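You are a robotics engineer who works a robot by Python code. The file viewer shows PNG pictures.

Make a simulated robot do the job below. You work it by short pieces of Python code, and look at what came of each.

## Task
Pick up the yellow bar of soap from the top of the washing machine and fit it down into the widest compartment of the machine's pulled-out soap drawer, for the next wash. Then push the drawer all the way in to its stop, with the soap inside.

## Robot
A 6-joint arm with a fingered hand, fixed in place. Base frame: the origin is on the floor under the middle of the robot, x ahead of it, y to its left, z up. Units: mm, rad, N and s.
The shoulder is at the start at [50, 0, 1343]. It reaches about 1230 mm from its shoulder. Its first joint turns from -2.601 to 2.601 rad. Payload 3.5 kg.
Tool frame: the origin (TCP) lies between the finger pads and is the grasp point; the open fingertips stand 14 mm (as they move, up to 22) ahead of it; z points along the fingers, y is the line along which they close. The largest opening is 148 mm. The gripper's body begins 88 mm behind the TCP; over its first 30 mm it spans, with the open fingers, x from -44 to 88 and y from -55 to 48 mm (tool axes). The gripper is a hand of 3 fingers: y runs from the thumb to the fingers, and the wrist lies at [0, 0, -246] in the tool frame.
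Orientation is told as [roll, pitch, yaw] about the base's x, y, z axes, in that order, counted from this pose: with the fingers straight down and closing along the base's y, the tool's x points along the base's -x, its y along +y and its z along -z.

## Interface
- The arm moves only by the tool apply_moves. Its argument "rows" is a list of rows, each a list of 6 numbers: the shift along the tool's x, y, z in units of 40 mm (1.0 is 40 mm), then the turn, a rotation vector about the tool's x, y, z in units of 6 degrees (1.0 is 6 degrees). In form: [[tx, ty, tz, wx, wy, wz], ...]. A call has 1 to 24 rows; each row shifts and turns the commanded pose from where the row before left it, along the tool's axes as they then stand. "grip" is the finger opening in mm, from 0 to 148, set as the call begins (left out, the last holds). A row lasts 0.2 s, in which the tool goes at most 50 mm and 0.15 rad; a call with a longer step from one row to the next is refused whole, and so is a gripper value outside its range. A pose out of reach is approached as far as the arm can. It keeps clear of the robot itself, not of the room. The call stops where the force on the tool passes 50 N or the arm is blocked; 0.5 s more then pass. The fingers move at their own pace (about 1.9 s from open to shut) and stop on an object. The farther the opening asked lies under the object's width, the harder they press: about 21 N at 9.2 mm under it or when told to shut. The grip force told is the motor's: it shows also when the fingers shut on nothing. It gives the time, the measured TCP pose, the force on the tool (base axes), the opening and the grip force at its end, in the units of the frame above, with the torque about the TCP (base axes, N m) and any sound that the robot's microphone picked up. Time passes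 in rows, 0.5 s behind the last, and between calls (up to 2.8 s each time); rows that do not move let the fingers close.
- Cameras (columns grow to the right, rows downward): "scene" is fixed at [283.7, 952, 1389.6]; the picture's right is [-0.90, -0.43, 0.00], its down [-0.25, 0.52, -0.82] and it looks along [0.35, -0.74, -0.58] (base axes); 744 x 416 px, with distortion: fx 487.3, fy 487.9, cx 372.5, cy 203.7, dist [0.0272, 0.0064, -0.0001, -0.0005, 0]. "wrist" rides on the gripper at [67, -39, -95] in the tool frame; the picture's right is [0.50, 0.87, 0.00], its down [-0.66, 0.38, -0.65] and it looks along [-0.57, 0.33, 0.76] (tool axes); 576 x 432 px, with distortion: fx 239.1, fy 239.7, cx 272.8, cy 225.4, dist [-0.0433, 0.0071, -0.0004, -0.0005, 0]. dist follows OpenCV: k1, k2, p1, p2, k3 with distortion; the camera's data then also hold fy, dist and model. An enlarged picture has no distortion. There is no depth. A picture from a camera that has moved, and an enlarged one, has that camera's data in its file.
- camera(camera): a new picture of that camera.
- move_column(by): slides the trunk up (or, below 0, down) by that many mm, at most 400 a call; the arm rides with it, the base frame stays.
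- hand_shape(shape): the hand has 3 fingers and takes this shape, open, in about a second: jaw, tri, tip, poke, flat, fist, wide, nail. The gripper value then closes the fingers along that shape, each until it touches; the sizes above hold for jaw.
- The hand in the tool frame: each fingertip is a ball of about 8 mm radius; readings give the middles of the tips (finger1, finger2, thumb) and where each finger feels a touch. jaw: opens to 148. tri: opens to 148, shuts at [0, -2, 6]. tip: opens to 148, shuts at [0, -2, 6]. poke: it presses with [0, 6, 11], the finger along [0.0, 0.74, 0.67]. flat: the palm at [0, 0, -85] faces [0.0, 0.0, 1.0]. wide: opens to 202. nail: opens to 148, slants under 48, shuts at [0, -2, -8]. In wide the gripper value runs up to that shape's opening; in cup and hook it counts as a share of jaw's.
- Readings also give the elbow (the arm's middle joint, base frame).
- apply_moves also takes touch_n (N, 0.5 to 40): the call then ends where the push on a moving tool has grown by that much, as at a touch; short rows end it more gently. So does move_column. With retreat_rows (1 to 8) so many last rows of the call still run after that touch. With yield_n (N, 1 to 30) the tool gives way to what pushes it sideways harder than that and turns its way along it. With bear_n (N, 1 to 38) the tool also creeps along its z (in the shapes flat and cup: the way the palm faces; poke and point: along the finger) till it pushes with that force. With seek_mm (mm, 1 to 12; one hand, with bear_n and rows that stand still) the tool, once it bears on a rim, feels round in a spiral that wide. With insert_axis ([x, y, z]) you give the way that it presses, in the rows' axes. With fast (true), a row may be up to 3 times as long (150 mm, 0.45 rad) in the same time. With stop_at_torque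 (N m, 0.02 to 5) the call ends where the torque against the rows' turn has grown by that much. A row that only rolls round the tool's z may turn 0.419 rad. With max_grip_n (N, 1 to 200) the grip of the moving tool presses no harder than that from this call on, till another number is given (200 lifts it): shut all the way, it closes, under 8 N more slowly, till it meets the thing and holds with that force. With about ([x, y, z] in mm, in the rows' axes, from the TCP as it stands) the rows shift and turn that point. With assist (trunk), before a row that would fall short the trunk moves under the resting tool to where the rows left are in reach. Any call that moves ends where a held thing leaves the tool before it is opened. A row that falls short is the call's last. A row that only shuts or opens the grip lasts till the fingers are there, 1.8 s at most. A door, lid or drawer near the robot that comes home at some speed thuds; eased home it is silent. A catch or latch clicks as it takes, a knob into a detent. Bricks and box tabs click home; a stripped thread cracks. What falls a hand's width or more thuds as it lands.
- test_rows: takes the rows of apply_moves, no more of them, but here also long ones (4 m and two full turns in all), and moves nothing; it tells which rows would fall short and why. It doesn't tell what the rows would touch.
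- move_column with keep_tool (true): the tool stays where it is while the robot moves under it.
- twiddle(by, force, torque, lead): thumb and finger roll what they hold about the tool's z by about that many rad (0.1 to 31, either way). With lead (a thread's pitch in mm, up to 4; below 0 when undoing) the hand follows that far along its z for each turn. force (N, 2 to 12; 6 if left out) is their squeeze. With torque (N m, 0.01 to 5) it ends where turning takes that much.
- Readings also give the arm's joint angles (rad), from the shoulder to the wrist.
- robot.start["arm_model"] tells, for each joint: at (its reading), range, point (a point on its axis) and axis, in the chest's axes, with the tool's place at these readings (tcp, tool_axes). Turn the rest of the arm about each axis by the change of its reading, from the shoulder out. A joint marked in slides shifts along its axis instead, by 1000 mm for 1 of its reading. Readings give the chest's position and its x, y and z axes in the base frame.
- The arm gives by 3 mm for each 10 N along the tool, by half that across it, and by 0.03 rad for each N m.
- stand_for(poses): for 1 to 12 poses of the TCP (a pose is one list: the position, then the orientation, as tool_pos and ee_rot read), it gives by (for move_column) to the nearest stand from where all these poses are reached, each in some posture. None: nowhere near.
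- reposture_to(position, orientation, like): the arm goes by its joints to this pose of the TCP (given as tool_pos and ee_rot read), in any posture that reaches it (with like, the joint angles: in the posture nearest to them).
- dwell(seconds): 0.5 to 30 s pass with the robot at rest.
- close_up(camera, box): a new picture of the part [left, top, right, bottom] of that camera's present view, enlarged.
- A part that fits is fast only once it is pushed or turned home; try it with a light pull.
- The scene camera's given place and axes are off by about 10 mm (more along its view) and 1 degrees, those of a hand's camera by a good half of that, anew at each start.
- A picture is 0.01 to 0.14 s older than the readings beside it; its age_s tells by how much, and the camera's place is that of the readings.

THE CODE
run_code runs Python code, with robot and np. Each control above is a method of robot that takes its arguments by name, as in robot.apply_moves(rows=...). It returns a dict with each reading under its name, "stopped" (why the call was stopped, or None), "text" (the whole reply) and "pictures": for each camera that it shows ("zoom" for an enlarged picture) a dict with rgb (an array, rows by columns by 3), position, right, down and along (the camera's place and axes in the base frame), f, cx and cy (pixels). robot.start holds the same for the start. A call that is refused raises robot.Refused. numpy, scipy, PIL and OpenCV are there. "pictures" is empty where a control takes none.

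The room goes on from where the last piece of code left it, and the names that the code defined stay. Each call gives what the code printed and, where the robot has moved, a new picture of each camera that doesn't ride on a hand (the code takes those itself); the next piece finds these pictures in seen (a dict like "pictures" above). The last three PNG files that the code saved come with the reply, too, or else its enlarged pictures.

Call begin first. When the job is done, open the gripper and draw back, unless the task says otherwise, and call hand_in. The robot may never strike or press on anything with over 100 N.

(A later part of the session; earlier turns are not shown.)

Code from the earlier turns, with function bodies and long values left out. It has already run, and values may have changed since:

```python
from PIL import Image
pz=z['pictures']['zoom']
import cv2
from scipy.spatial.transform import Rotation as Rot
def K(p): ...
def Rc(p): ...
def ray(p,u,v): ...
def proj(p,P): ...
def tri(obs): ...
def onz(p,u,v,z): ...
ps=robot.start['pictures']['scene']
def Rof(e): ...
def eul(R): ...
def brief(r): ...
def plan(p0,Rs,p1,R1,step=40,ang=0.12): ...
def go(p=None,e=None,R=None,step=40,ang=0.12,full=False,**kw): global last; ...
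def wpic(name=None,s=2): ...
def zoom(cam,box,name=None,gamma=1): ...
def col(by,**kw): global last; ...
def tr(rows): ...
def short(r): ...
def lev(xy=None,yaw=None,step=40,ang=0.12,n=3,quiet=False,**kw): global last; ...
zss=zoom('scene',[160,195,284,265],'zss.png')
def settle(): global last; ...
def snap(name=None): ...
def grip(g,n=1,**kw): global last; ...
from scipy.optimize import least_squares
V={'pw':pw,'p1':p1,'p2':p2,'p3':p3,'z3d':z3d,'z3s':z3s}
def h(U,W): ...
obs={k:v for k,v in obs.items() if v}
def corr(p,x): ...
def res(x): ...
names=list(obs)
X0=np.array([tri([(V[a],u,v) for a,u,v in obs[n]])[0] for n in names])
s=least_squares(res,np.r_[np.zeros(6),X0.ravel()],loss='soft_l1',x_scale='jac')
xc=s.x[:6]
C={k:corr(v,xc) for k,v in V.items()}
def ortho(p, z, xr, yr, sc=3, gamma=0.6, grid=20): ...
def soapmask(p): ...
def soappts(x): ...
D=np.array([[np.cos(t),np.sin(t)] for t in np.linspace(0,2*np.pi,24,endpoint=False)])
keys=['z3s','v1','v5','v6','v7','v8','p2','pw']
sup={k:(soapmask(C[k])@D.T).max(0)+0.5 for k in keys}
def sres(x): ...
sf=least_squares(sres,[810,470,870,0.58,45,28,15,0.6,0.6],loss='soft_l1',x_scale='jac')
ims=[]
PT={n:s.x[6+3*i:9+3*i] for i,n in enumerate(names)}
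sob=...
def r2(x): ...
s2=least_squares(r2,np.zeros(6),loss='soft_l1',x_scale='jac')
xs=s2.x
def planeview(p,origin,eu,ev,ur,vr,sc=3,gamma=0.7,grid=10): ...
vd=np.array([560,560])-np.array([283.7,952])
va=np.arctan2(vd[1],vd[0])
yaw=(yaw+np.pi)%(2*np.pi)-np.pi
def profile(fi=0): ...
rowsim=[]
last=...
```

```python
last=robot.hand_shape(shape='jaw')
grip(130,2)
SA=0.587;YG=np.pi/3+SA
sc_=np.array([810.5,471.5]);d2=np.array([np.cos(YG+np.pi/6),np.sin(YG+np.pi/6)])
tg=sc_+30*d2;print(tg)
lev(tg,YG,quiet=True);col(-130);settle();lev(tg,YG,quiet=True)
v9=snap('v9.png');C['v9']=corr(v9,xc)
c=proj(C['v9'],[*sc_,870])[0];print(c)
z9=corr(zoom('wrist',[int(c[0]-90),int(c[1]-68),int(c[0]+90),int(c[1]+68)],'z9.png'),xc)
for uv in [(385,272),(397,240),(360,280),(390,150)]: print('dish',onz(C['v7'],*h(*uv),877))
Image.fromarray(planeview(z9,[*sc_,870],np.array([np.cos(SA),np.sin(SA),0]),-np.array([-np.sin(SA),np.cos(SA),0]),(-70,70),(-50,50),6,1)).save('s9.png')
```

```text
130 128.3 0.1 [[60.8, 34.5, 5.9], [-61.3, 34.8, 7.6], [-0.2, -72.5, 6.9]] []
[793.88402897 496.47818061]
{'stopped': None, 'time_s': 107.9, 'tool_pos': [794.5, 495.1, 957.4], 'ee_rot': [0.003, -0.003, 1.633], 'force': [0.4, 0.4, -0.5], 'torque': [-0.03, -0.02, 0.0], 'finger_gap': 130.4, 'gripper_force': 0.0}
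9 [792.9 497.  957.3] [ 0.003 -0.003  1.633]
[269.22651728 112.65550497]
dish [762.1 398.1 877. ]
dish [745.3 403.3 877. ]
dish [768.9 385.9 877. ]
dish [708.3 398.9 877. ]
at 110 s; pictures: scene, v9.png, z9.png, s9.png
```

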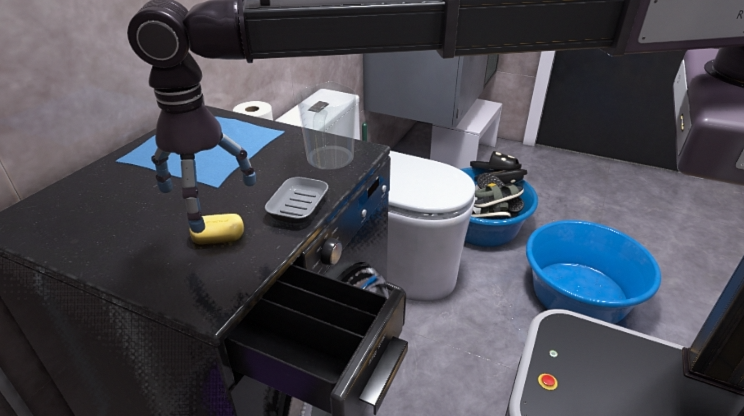

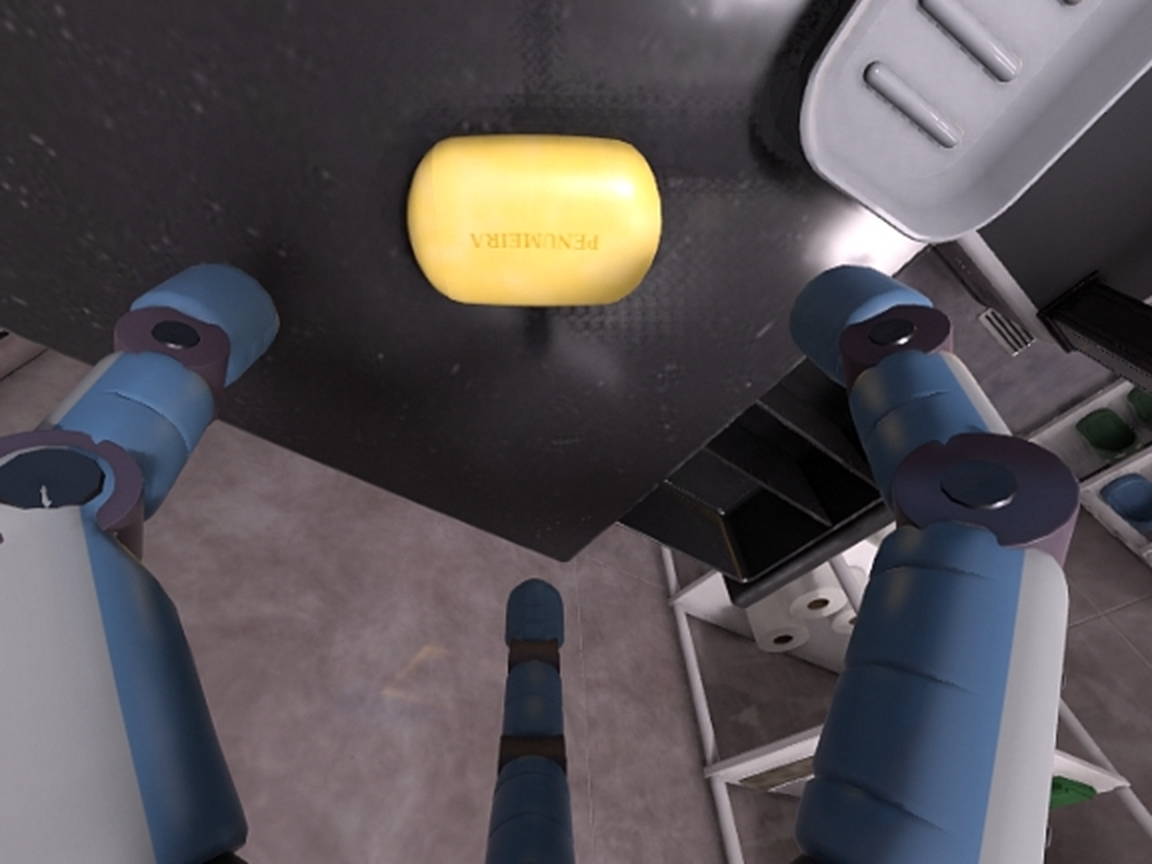

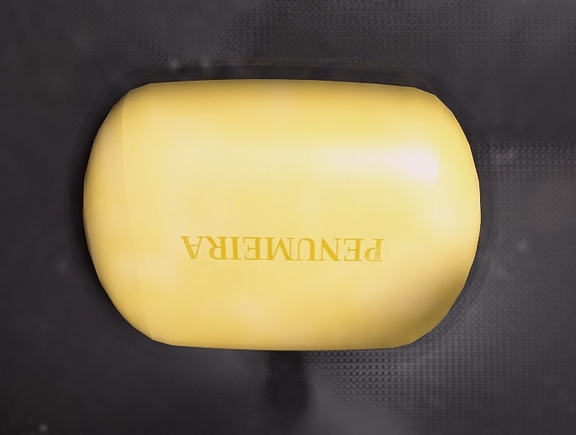

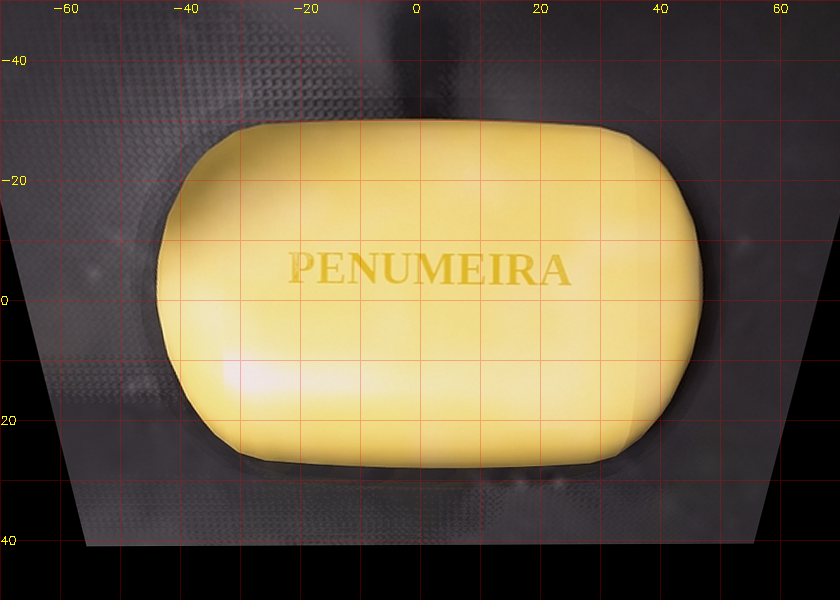

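```python
SA=0.575;YG=np.pi/3+SA
sc_=np.array([811.5,472.7]);d2=np.array([np.cos(YG+np.pi/6),np.sin(YG+np.pi/6)])
tg=sc_+30.8*d2;print(tg)
lev(tg,YG,quiet=True);settle();brief(last)
col(-60);settle();brief(last)
v10=snap('v10.png')
r=col(-40,touch_n=2);print(r['text'])
settle();print(last['text'])
```

```text
[794.74988845 498.54712291]
{'stopped': None, 'time_s': 111.5, 'tool_pos': [794.9, 498.2, 957.0], 'ee_rot': [-0.008, 0.002, 1.626], 'force': [0.0, -0.7, -0.6], 'torque': [-0.01, 0.01, 0.01], 'finger_gap': 130.4, 'gripper_force': 0.0}
{'stopped': None, 'time_s': 112.7, 'tool_pos': [794.6, 500.3, 896.5], 'ee_rot': [-0.008, 0.002, 1.626], 'force': [0.7, 0.5, 0.2], 'torque': [0.01, 0.03, 0.02], 'finger_gap': 130.4, 'gripper_force': 0.0}
{'stopped': None, 'time_s': 113.4, 'tool_pos': [794.6, 500.4, 896.6], 'ee_rot': [-0.008, 0.002, 1.626], 'force': [-0.2, 0.3, 0.0], 'torque': [0.02, 0.03, 0.04], 'finger_gap': 130.4, 'gripper_force': 0.0}
10 [794.6 500.3 896.5] [-0.008  0.002  1.626]
{'stopped': 'the force on the tool changed by as much as was asked; the commanded pose is now the measured one', 'time_s': 116.9, 'tool_pos': [795.8, 497.9, 864.1], 'ee_rot': [0.0, 0.003, 1.624], 'force': [0.8, 0.3, -0.5], 'torque': [0.01, 0.0, -0.01], 'finger_gap': 130.5, 'gripper_force': 0.1}
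time_s: 116.9
tool_pos: [795.8, 497.9, 864.1]
ee_rot: [0.0, 0.003, 1.624]
force: [0.8, 0.3, -0.5]
torque: [0.01, 0.0, -0.01]
finger_gap: 130.5
gripper_force: 0.1
shape: jaw
fingertips: [[64.8, 37.2, 6.3], [-63.6, 36.7, 6.0], [-0.3, -73.8, 6.0]]
joint angles: [-0.59, 0.0, 0.222, 0.236, -0.002, -1.571, -2.604]
elbow: [710.7, 442.8, 1113.1]
trunk travel left (down, up): [-625.0, 345.0]
chest position: [0.4, 0.4, 1109.8]
chest axes: [[1.0, -0.0001, -0.0004], [0.0001, 1.0, -0.0003], [0.0004, 0.0003, 1.0]]
stopped: the force on the tool changed by as much as was asked; the commanded pose is now the measured one
time_s: 117.6
tool_pos: [794.4, 499.3, 865.4]
ee_rot: [-0.008, 0.003, 1.624]
force: [-0.5, 0.9, -0.5]
mean force: [-0.14, -0.25, 0.07]
torque: [-0.03, 0.02, 0.03]
finger_gap: 131.0
gripper_force: 0.2
shape: jaw
fingertips: [[63.1, 37.3, 6.4], [-63.6, 36.7, 6.0], [-0.3, -73.8, 6.0]]
joint angles: [-0.592, 0.0, 0.22, 0.236, -0.007, -1.566, -2.604]
elbow: [709.9, 444.3, 1112.8]
trunk travel left (down, up): [-625.0, 345.0]
chest position: [-0.0, 0.2, 1110.3]
chest axes: [[1.0, 0.0001, 0.0], [-0.0001, 1.0, -0.0002], [0.0, 0.0002, 1.0]]
at 118 s; pictures: scene, v10.png
```

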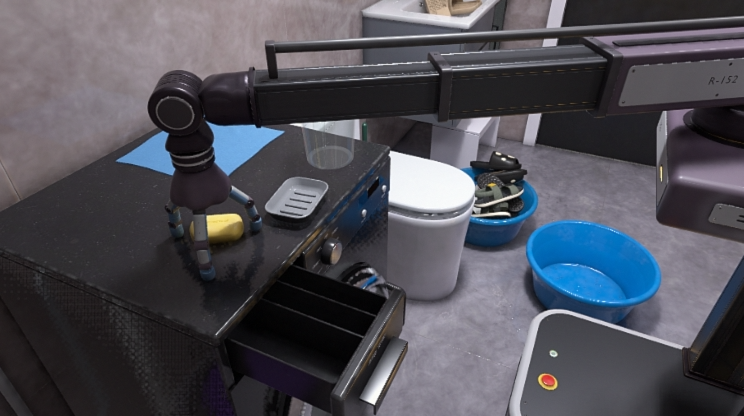

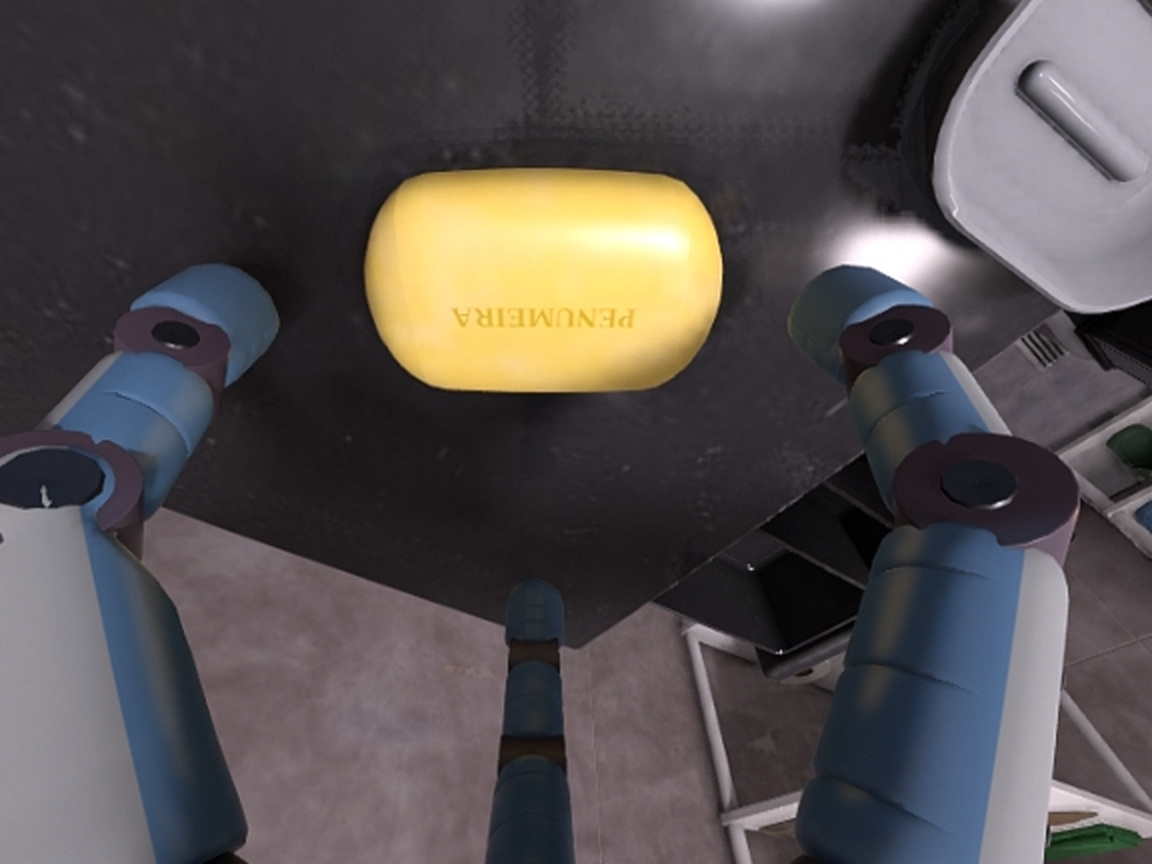

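```python
col(9);v11=snap('v11.png');C['v10']=corr(v10,xc);C['v11']=corr(v11,xc);C['z9']=z9
def soapmask(p):
    rgb=p['rgb'].astype(int)
    m=((rgb[...,0]>95)&(rgb[...,1]>70)&(rgb[...,0]-rgb[...,2]>35)&(rgb[...,1]-rgb[...,2]>25)).astype(np.uint8)
    cs,_=cv2.findContours(m,cv2.RETR_EXTERNAL,cv2.CHAIN_APPROX_NONE)
    return max(cs,key=cv2.contourArea)[:,0].astype(float)
C['zss']=corr(zss,xs)
keys=['z9','v10','v11','v7','v8','z3s','zss','v5']
sup={k:(soapmask(C[k])@D.T).max(0)+0.5 for k in keys}
sf=least_squares(sres,[811,472,868,0.58,45,28,16,0.6,0.6],loss='soft_l1',x_scale='jac')
np.set_printoptions(suppress=True)
print(sf.x.round(2),np.sqrt(np.mean(sres(sf.x)**2)))
R=Rof(last['ee_rot']);tp=np.array(last['tool_pos'])
ct=R.T@(sf.x[:3]-tp);bis=np.array([.866,-.5,0]);axl=np.array([.5,.866,0])
print('soap in tool: out',ct@bis,'along',ct@axl,'z',ct[2])
for k in ('v11',):
    keys=[k];f1=least_squares(lambda y:sres(np.r_[y[:2],sf.x[2],y[2],sf.x[4:]]),[811,472,0.58]);print(f1.x)
    ct=R.T@(np.r_[f1.x[:2],sf.x[2]]-tp);print('soap in tool: out',ct@bis,'along',ct@axl,'z',ct[2])
```

```text
{'stopped': None, 'time_s': 118.4, 'tool_pos': [794.4, 498.4, 873.6], 'ee_rot': [-0.008, 0.003, 1.624], 'force': [-0.5, -0.7, 0.0], 'torque': [0.0, -0.03, -0.02], 'finger_gap': 131.0, 'gripper_force': 0.0}
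11 [794.4 498.4 873.6] [-0.008  0.003  1.624]
code13:30: RuntimeWarning: divide by zero encountered in power
  sp=lambda v,e:np.sign(v)*np.abs(v)**e
code13:30: RuntimeWarning: invalid value encountered in multiply
  sp=lambda v,e:np.sign(v)*np.abs(v)**e
[811.17 471.31 870.33   0.58  42.86  28.12   7.81   0.12   0.61] 1.2237057582271573
soap in tool: out 31.833226425345384 along 0.7328747301510811 z 3.477139685791341
[811.02996145 471.26726868   0.58493785]
soap in tool: out 31.78905759931968 along 0.8764068908970347 z 3.476069098738744
at 119 s; pictures: scene, v11.png
```

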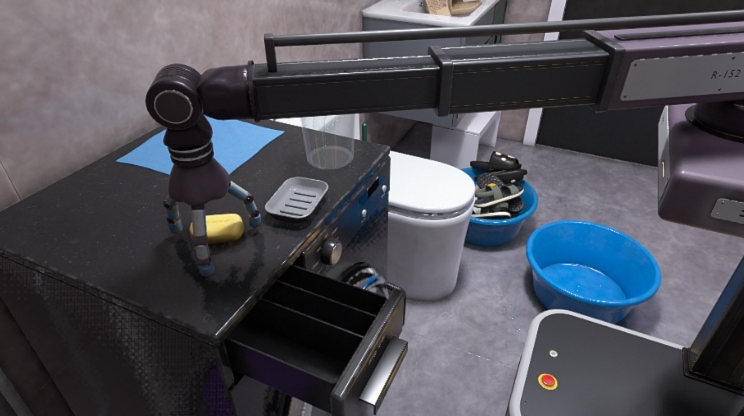

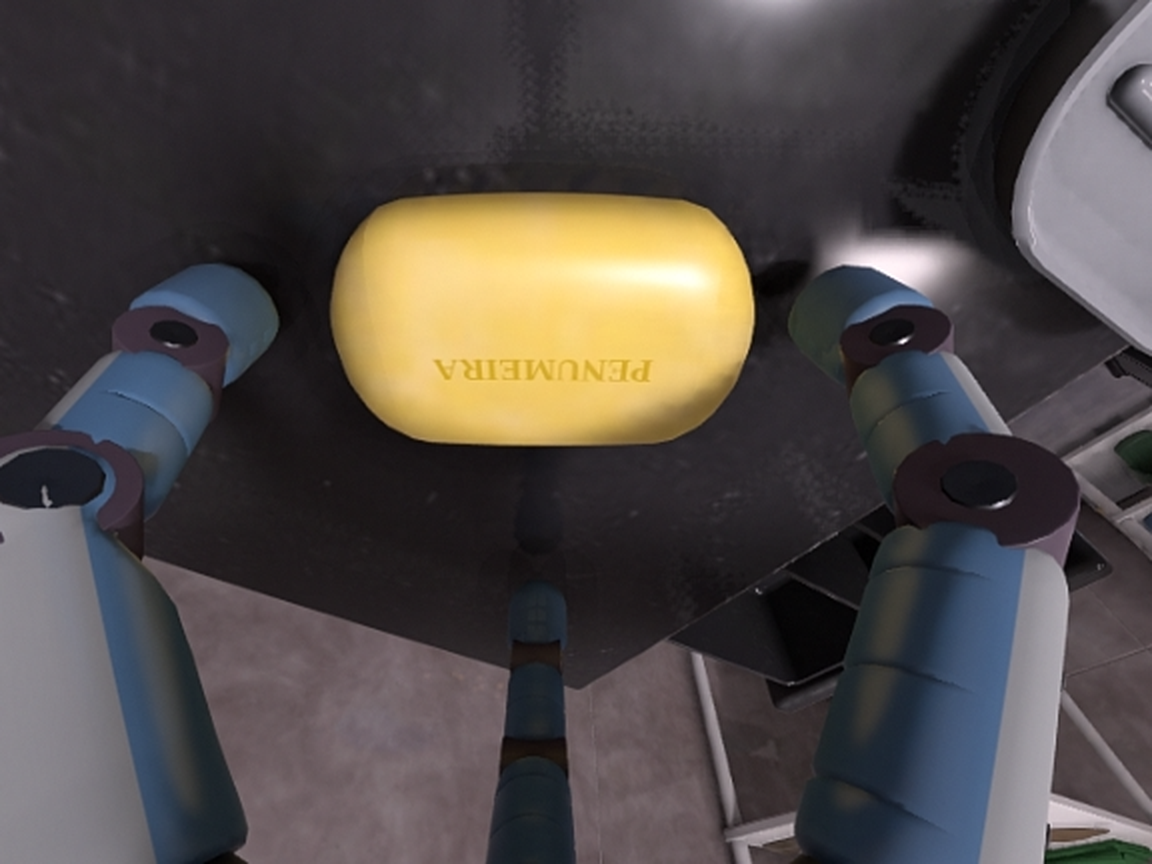

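```python
def st():
    R=Rof(last['ee_rot']);ft=np.array(last['fingertips'])
    print('r',np.hypot(ft[:,0],ft[:,1]).round(1),'z',ft[:,2],'gap',last['finger_gap'],'gf',last['gripper_force'],'F',last['force'],'T',last['torque'],'tp',last['tool_pos'],[l for l in last['text'].split('\n') if 'touch' in l or 'sound' in l or 'stopped' in l or 'reach' in l or 'mean' in l])
for g in (114,106,101):
    last=robot.apply_moves(rows=[[0]*6]*2,grip=g,max_grip_n=10);st()
print(last['text'])
v12=wpic('v12.png')
```

```text
r [64.6 64.4 64.8] z [5.7 5.7 6.1] gap 114.0 gf 0.1 F [0.0, -0.6, 0.5] T [0.01, 0.0, -0.03] tp [794.4, 498.3, 873.6] ['mean force: [-0.24, -0.08, 0.13]']
r [61.2 61.3 60.8] z [5.4 5.  5.5] gap 103.4 gf 0.1 F [0.2, 0.3, -0.4] T [-0.02, 0.02, 0.01] tp [795.5, 498.6, 872.0] ['mean force: [-0.03, -0.08, -0.22]']
r [59.  57.5 59.3] z [5.4 5.6 4.9] gap 101.1 gf 0.1 F [-0.2, 0.2, -0.4] T [0.03, -0.06, -0.03] tp [795.5, 498.6, 872.0] ['mean force: [0.42, -0.06, -0.23]']
time_s: 122.9
tool_pos: [795.5, 498.6, 872.0]
ee_rot: [-0.008, 0.003, 1.624]
force: [-0.2, 0.2, -0.4]
mean force: [0.42, -0.06, -0.23]
torque: [0.03, -0.06, -0.03]
finger_gap: 101.1
gripper_force: 0.1
shape: jaw
fingertips: [[51.3, 29.1, 5.4], [-49.5, 29.2, 5.6], [0.4, -59.3, 4.9]]
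joint angles: [-0.592, 0.0, 0.22, 0.236, -0.007, -1.566, -2.604]
elbow: [711.1, 444.6, 1118.6]
joints allow a turn about the tool's z of: [5.585, -0.349]
trunk travel left (down, up): [-634.0, 336.0]
chest position: [0.2, -0.9, 1119.5]
chest axes: [[1.0, 0.0, 0.0], [0.0, 1.0, -0.0001], [0.0, 0.0001, 1.0]]
at 123 s; pictures: scene, v12.png
```

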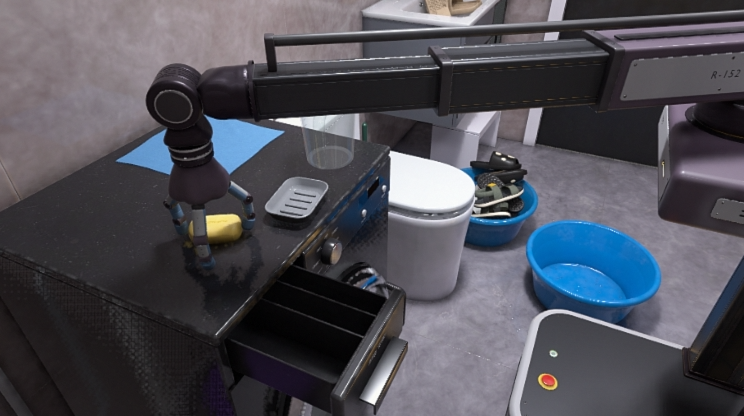

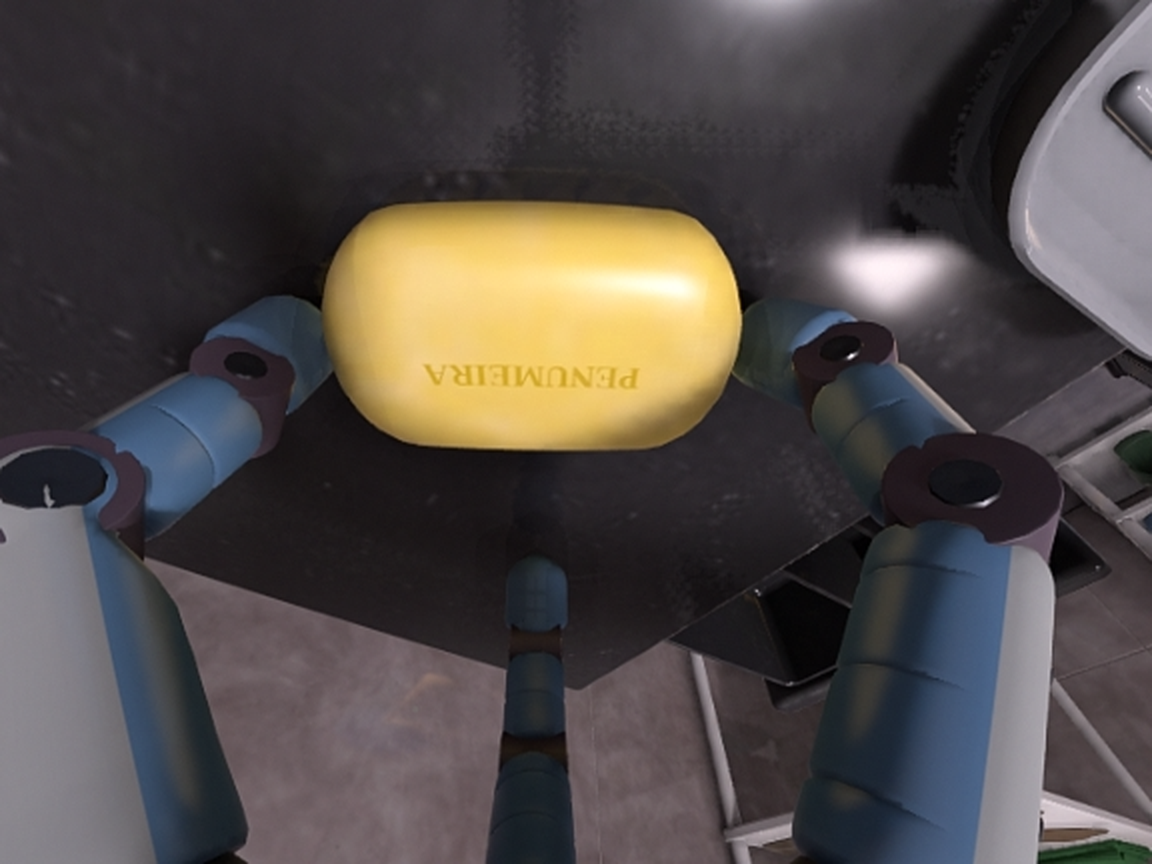

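```python
for g in (96,92):
    last=robot.apply_moves(rows=[[0]*6]*2,grip=g,max_grip_n=10);st()
print(last['text'])
v13=wpic('v13.png')
```

```text
r [56.9 50.4 55. ] z [5.5 5.9 6.6] gap 92.9 gf 1.6 F [0.0, 1.4, 0.8] T [0.0, -0.02, 0.01] tp [795.4, 498.7, 872.1] ['mean force: [0.08, 0.3, 0.01]', 'touch: [[45.1, 24.2, 5.3], -, [2.7, -51.1, 6.7]]']
r [56.6 44.7 55.4] z [6.3 5.8 5.6] gap 89.1 gf 0.8 F [-0.6, 0.4, -0.5] T [0.01, -0.07, 0.0] tp [795.5, 498.5, 872.1] ['mean force: [0.02, 0.1, 0.37]', 'touch: [[44.9, 25.4, 6.3], -, [2.6, -50.7, 6.0]]']
time_s: 125.3
tool_pos: [795.5, 498.5, 872.1]
ee_rot: [-0.008, 0.003, 1.624]
force: [-0.6, 0.4, -0.5]
mean force: [0.02, 0.1, 0.37]
torque: [0.01, -0.07, 0.0]
finger_gap: 89.1
gripper_force: 0.8
shape: jaw
fingertips: [[47.9, 30.2, 6.3], [-38.7, 22.3, 5.8], [0.1, -55.4, 5.6]]
touch: [[44.9, 25.4, 6.3], -, [2.6, -50.7, 6.0]]
joint angles: [-0.592, 0.0, 0.22, 0.234, -0.007, -1.566, -2.606]
elbow: [711.1, 444.6, 1118.6]
joints allow a turn about the tool's z of: [5.585, -0.349]
trunk travel left (down, up): [-634.0, 336.0]
chest position: [0.2, -0.9, 1119.5]
chest axes: [[1.0, -0.0001, 0.0], [0.0001, 1.0, -0.0001], [0.0, 0.0001, 1.0]]
at 125 s; pictures: scene, v13.png
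```

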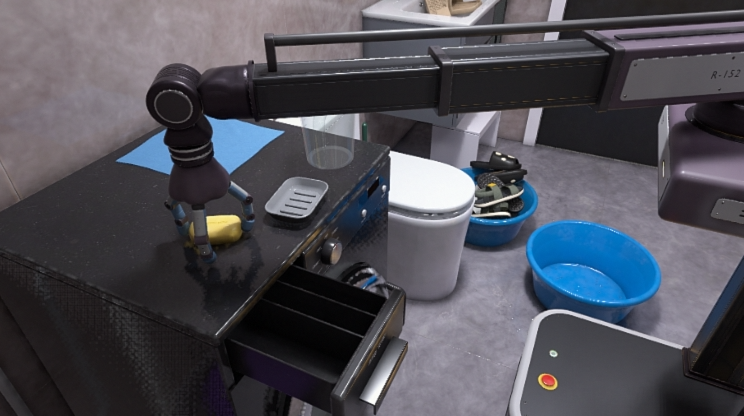

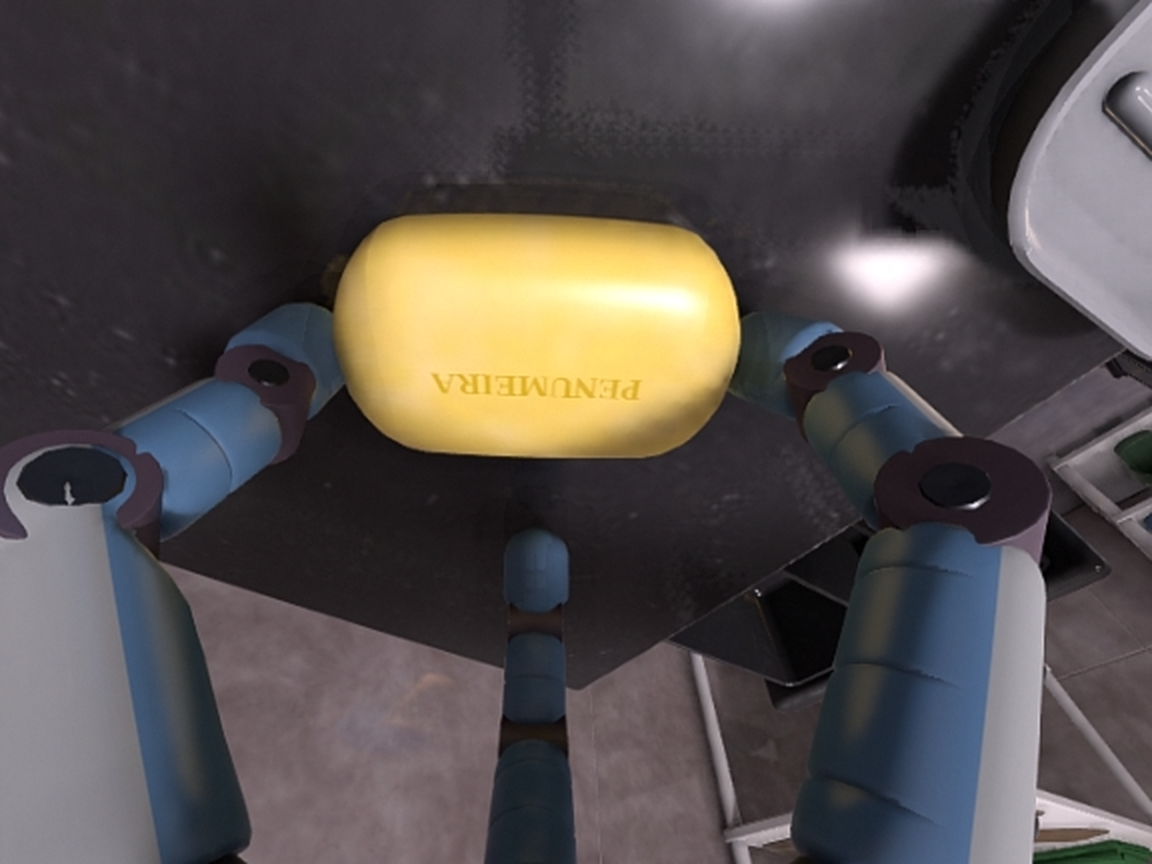

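```python
settle();st()
for g in (87,82):
    last=robot.apply_moves(rows=[[0]*6]*3,grip=g,max_grip_n=10);st()
last=robot.dwell(seconds=2);st()
v14=wpic('v14.png')
```

```text
r [57.2 49.7 56.2] z [6.2 6.4 5.4] gap 92.0 gf 0.3 F [-0.1, 0.0, 0.7] T [0.0, -0.02, -0.01] tp [795.4, 498.7, 872.0] ['mean force: [0.09, 0.11, 0.13]', 'touch: [[46.0, 24.6, 6.1], -, [3.3, -50.0, 6.3]]']
r [56.6 43.5 55.4] z [6.6 6.6 5.7] gap 88.0 gf 5.0 F [1.2, 0.3, 1.0] T [0.02, 0.01, 0.02] tp [795.4, 498.6, 872.0] ['mean force: [-0.01, -0.1, -0.29]', 'touch: [[44.9, 24.6, 6.2], -, [2.7, -49.8, 6.3]]']
r [56.  38.1 53.4] z [6.  4.3 6.2] gap 85.3 gf 9.3 F [0.0, 0.0, 0.6] T [-0.01, 0.0, 0.03] tp [795.3, 498.7, 872.1] ['mean force: [0.23, 0.08, 0.13]', 'touch: [[45.6, 24.7, 6.5], -, [2.9, -48.7, 6.2]]']
r [56.1 35.7 53.4] z [6.8 4.3 6.2] gap 84.2 gf 7.2 F [-0.2, 0.8, -0.5] T [0.02, 0.02, 0.02] tp [795.5, 498.6, 872.0] ['mean force: [-0.16, 0.14, 0.52]', 'touch: [[44.3, 23.3, 6.6], -, [3.3, -49.3, 6.0]]']
at 131 s; pictures: scene, v14.png
```

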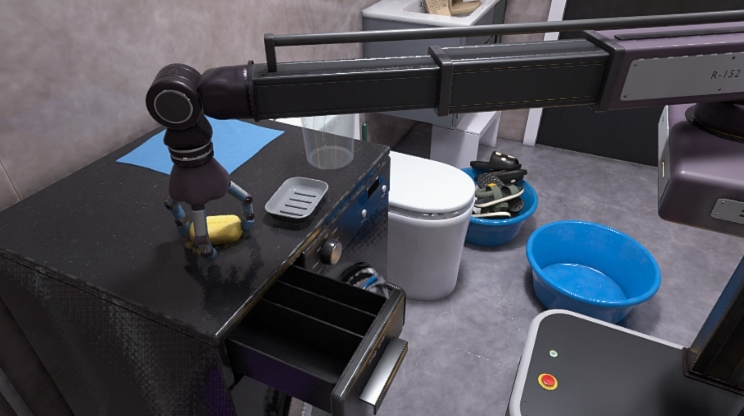

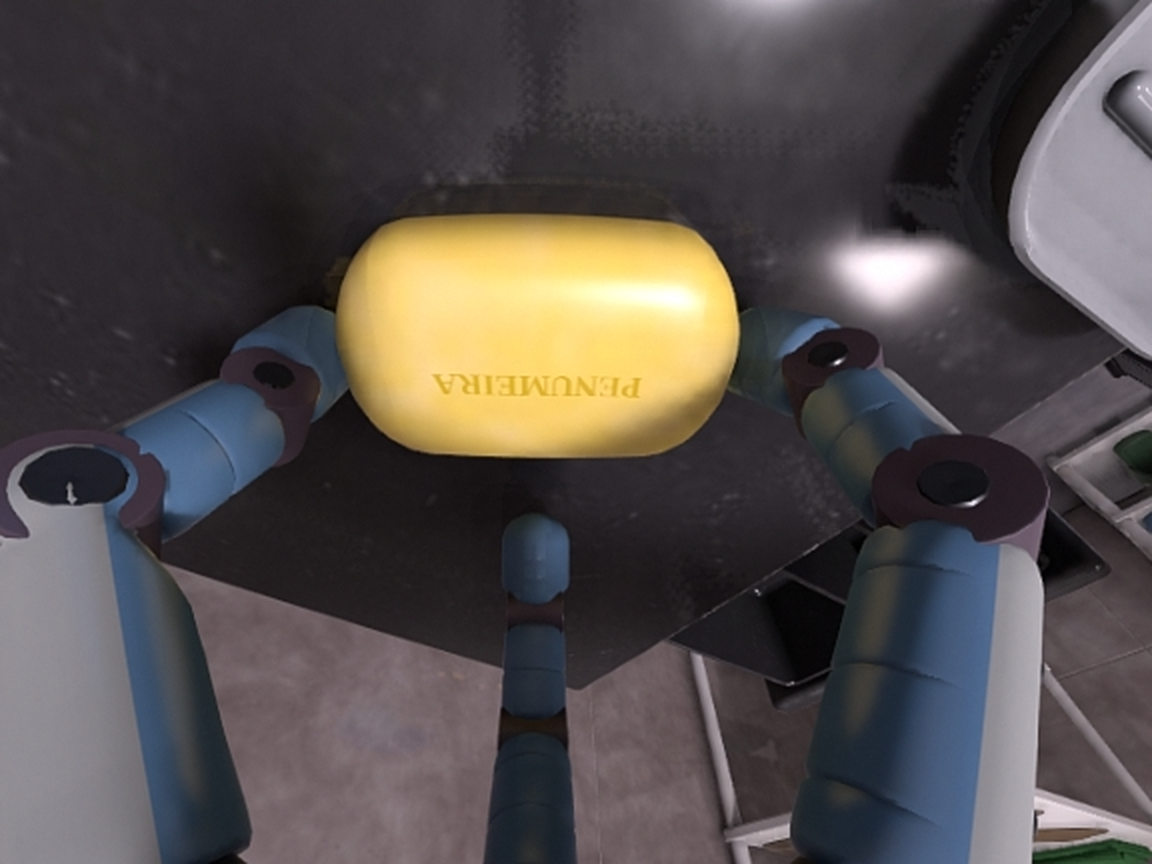

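```python
col(6);st();col(6);st()
last=robot.dwell(seconds=3);st()
v15=wpic('v15.png')
zoom('scene',[150,180,290,280],'zs15.png');
```

```text
{'stopped': None, 'time_s': 131.9, 'tool_pos': [795.9, 498.7, 878.7], 'ee_rot': [-0.008, 0.003, 1.624], 'force': [-0.2, -0.6, -1.7], 'torque': [0.01, 0.0, 0.0], 'finger_gap': 85.1, 'gripper_force': 7.1}
r [56.1 37.  53.4] z [6.8 3.4 6.2] gap 85.1 gf 7.1 F [-0.2, -0.6, -1.7] T [0.01, 0.0, 0.0] tp [795.9, 498.7, 878.7] ['touch: [[45.2, 23.8, 6.2], -, [2.2, -48.9, 6.2]]']
{'stopped': None, 'time_s': 132.9, 'tool_pos': [794.2, 498.9, 886.3], 'ee_rot': [-0.006, 0.003, 1.624], 'force': [-0.3, -0.3, -0.3], 'torque': [0.04, 0.01, 0.02], 'finger_gap': 85.9, 'gripper_force': 8.6}
r [56.1 38.2 53.4] z [6.8 5.2 6.2] gap 85.9 gf 8.6 F [-0.3, -0.3, -0.3] T [0.04, 0.01, 0.02] tp [794.2, 498.9, 886.3] ['touch: [[46.5, 24.8, 6.3], -, [3.1, -48.2, 6.2]]']
r [56.1 38.2 53.4] z [6.8 5.2 6.2] gap 85.5 gf 8.9 F [-0.5, -0.7, -1.1] T [0.03, 0.02, -0.01] tp [794.3, 498.9, 886.3] ['mean force: [0.09, 0.01, -0.87]', 'touch: [[45.1, 24.0, 5.7], -, [3.6, -48.6, 5.6]]']
at 136 s; pictures: scene, v15.png, zs15.png
```

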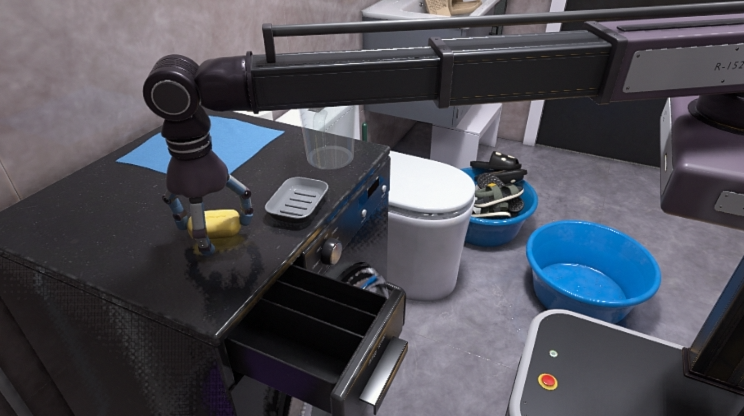

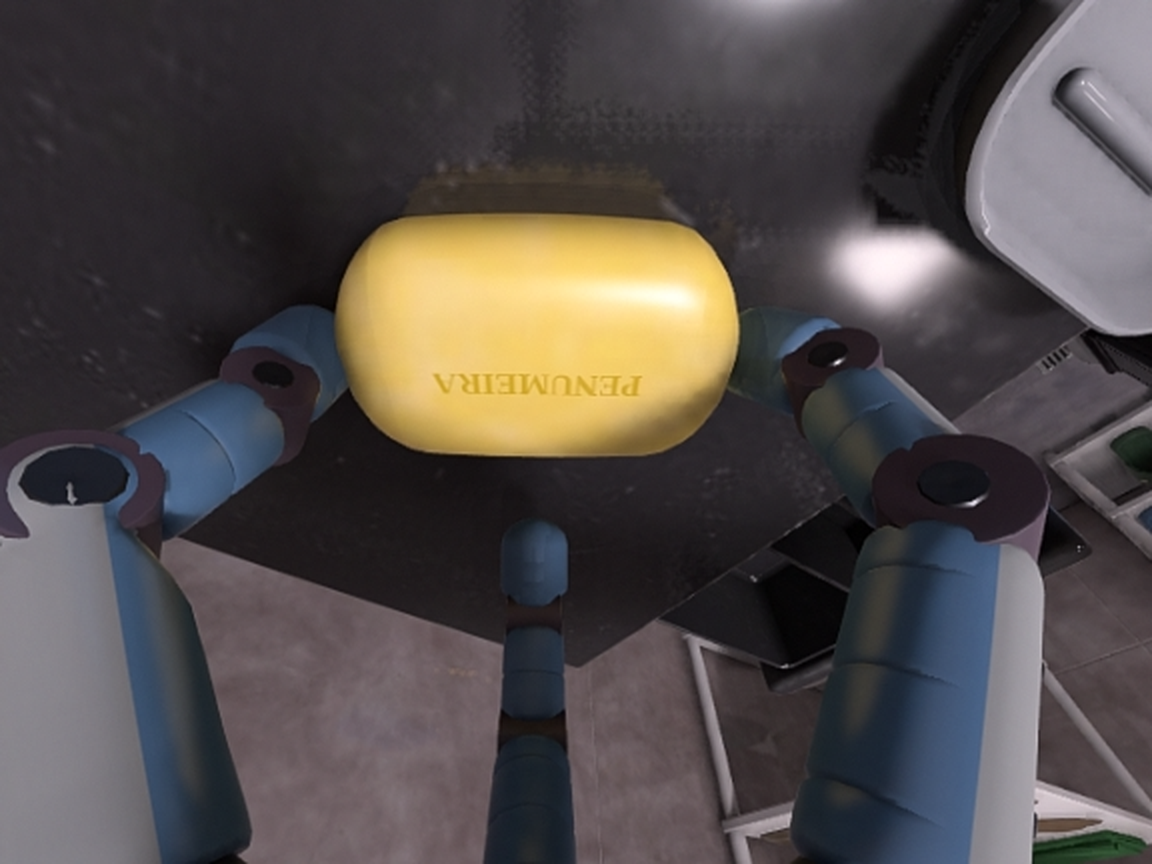

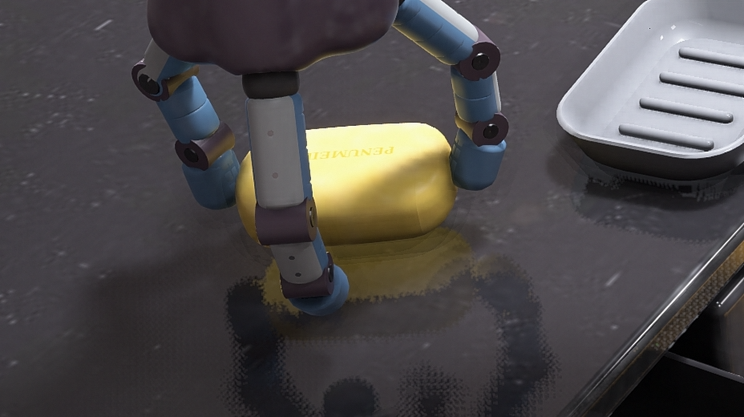

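```python
def soap_in_tool(p):
    q=corr(p,xc);R=Rof(last['ee_rot']);tp=np.array(last['tool_pos'])
    c=soapmask(q);P=np.array([onz(q,u,v,tp[2]-4) for u,v in c[::2]])
    T=(P-tp)@R;uv=np.c_[T@axl,T@bis]
    M=cv2.moments(uv.astype(np.float32));cx,cy=M['m10']/M['m00'],M['m01']/M['m00']
    th=0.5*np.arctan2(2*M['mu11'],M['mu20']-M['mu02'])
    dv=R@(axl*np.cos(th)+bis*np.sin(th));cw=tp+R@(axl*cx+bis*cy)
    print('along %.1f out %.1f'%(cx,cy),'ext',uv.min(0).round(1),uv.max(0).round(1),'world',cw[:2].round(1),'yaw %.3f'%((np.arctan2(dv[1],dv[0])+np.pi/2)%np.pi-np.pi/2))
soap_in_tool(v15)
col(25);st()
lev([745,600],1.1,step=15,ang=0.06,quiet=True);st()
soap_in_tool(wpic())
lev([584,610.5],1.07,step=15,ang=0.06,quiet=True);settle();st()
v16=snap('v16.png');soap_in_tool(v16)
```

```text
along -0.8 out 26.1 ext [-45.3  -3.9] [44.3 56.4] world [809.2 477.5] yaw 0.578
{'stopped': None, 'time_s': 136.8, 'tool_pos': [794.1, 499.3, 911.9], 'ee_rot': [-0.006, 0.003, 1.624], 'force': [-0.1, 0.4, -0.7], 'torque': [0.04, -0.01, 0.01], 'finger_gap': 85.3, 'gripper_force': 8.1}
r [56.1 38.2 53.4] z [6.8 5.2 6.2] gap 85.3 gf 8.1 F [-0.1, 0.4, -0.7] T [0.04, -0.01, 0.01] tp [794.1, 499.3, 911.9] ['touch: [[45.4, 24.3, 6.2], -, [3.1, -50.3, 6.4]]']
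['touch: [[45.4, 25.1, 6.1], -, [2.3, -49.2, 6.0]]']
['touch: [[44.7, 24.5, 6.2], -, [3.9, -48.9, 5.4]]']
['touch: [[45.2, 25.2, 6.8], -, [3.2, -49.0, 6.2]]']
r [56.5 37.7 53.4] z [6.1 4.8 6.2] gap 85.5 gf 8.4 F [0.0, 0.0, -0.2] T [0.02, -0.03, 0.01] tp [744.7, 598.2, 910.5] ['touch: [[45.2, 25.2, 6.8], -, [3.2, -49.0, 6.2]]']
along -0.0 out 23.1 ext [-45.7  -7.2] [45.7 54.5] world [745.8 575.1] yaw 0.025
['touch: [[45.0, 24.8, 5.7], -, [2.8, -48.5, 6.7]]']
['touch: [[45.6, 25.0, 6.5], -, [3.4, -49.1, 5.6]]']
['touch: [[45.3, 25.1, 5.8], -, [2.4, -47.9, 5.9]]']
['touch: [[44.9, 25.3, 6.1], -, [3.0, -49.5, 6.6]]']
r [56.4 37.9 54.4] z [5.5 5.3 5.8] gap 84.7 gf 6.7 F [-0.1, -0.7, -1.4] T [0.02, -0.03, 0.0] tp [583.3, 609.9, 910.4] ['mean force: [-0.03, -0.02, -0.99]', 'touch: [[45.6, 25.4, 6.0], -, [3.2, -49.7, 5.8]]']
12 [583.3 609.9 910.4] [-0.001  0.001  1.063]
along 0.2 out 24.0 ext [-45.2  -6. ] [45.5 55.2] world [583.4 585.9] yaw 0.001
at 148 s; pictures: scene, v16.png
```

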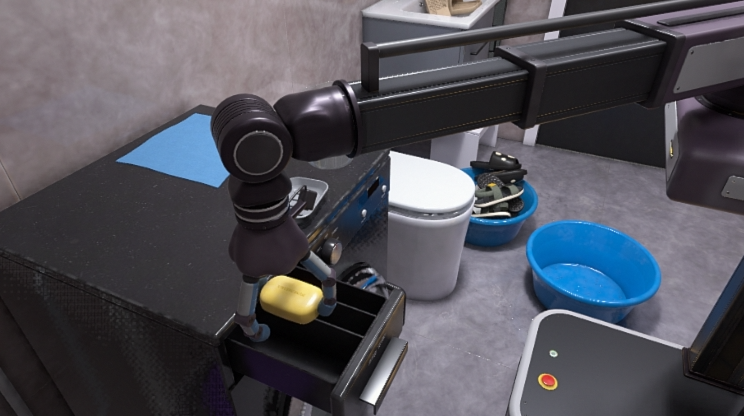

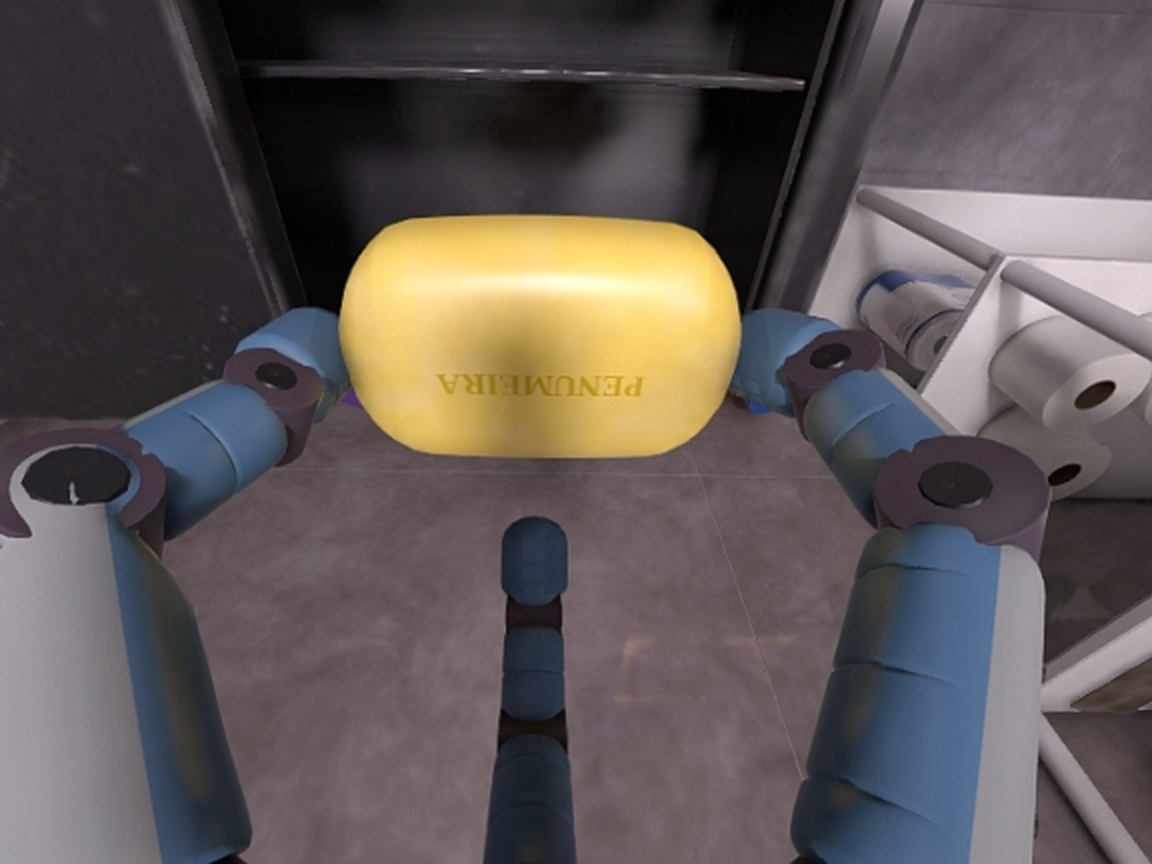

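```python
q=corr(v16,xc)
print('div1',onz(q,*h(805,83),819),onz(q,*h(530,74),819),onz(q,*h(245,68),819),'edge',onz(q,*h(232,70),841),onz(q,*h(290,270),841))
col(-45);st()
col(-33,touch_n=3);st()
v17=snap('v17.png');st();soap_in_tool(v17)
zoom('scene',[190,240,400,400],'zs17.png',0.65);
```

```text
div1 [501.9 536.1 819. ] [587.9 536.5 819. ] [675.8 535.6 819. ] edge [668.5 535.3 841. ] [669.7 590.3 841. ]
{'stopped': None, 'time_s': 149.0, 'tool_pos': [583.4, 609.9, 865.6], 'ee_rot': [-0.001, 0.001, 1.063], 'force': [-0.1, 0.3, 0.0], 'torque': [0.04, -0.01, 0.03], 'finger_gap': 85.9, 'gripper_force': 7.8}
r [56.4 38.2 53.5] z [5.5 5.  5.3] gap 85.9 gf 7.8 F [-0.1, 0.3, 0.0] T [0.04, -0.01, 0.03] tp [583.4, 609.9, 865.6] ['touch: [[44.9, 24.4, 6.4], -, [3.3, -48.3, 6.4]]']
{'stopped': None, 'time_s': 152.1, 'tool_pos': [583.6, 611.0, 833.2], 'ee_rot': [-0.001, 0.001, 1.063], 'force': [0.0, -1.6, -1.5], 'torque': [0.05, -0.01, -0.01], 'finger_gap': 84.2, 'gripper_force': 7.0}
r [54.7 35.5 53.5] z [6.1 4.9 5.3] gap 84.2 gf 7.0 F [0.0, -1.6, -1.5] T [0.05, -0.01, -0.01] tp [583.6, 611.0, 833.2] ['touch: [[44.4, 24.9, 6.6], -, [3.5, -48.7, 6.4]]']
13 [583.6 610.9 833.2] [-0.001  0.001  1.063]
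r [55.9 37.3 53.5] z [5.9 3.9 5.3] gap 84.4 gf 7.9 F [-0.6, -0.4, -0.1] T [0.05, 0.02, 0.01] tp [583.6, 610.9, 833.2] ['mean force: [-0.13, -0.13, -1.53]', 'touch: [[43.8, 25.2, 6.6], -, [2.5, -49.9, 5.7]]']
along 0.5 out 24.3 ext [-45.   -6.3] [46.  55.5] world [583.5 586.6] yaw -0.008
at 153 s; pictures: scene, v17.png, zs17.png
```

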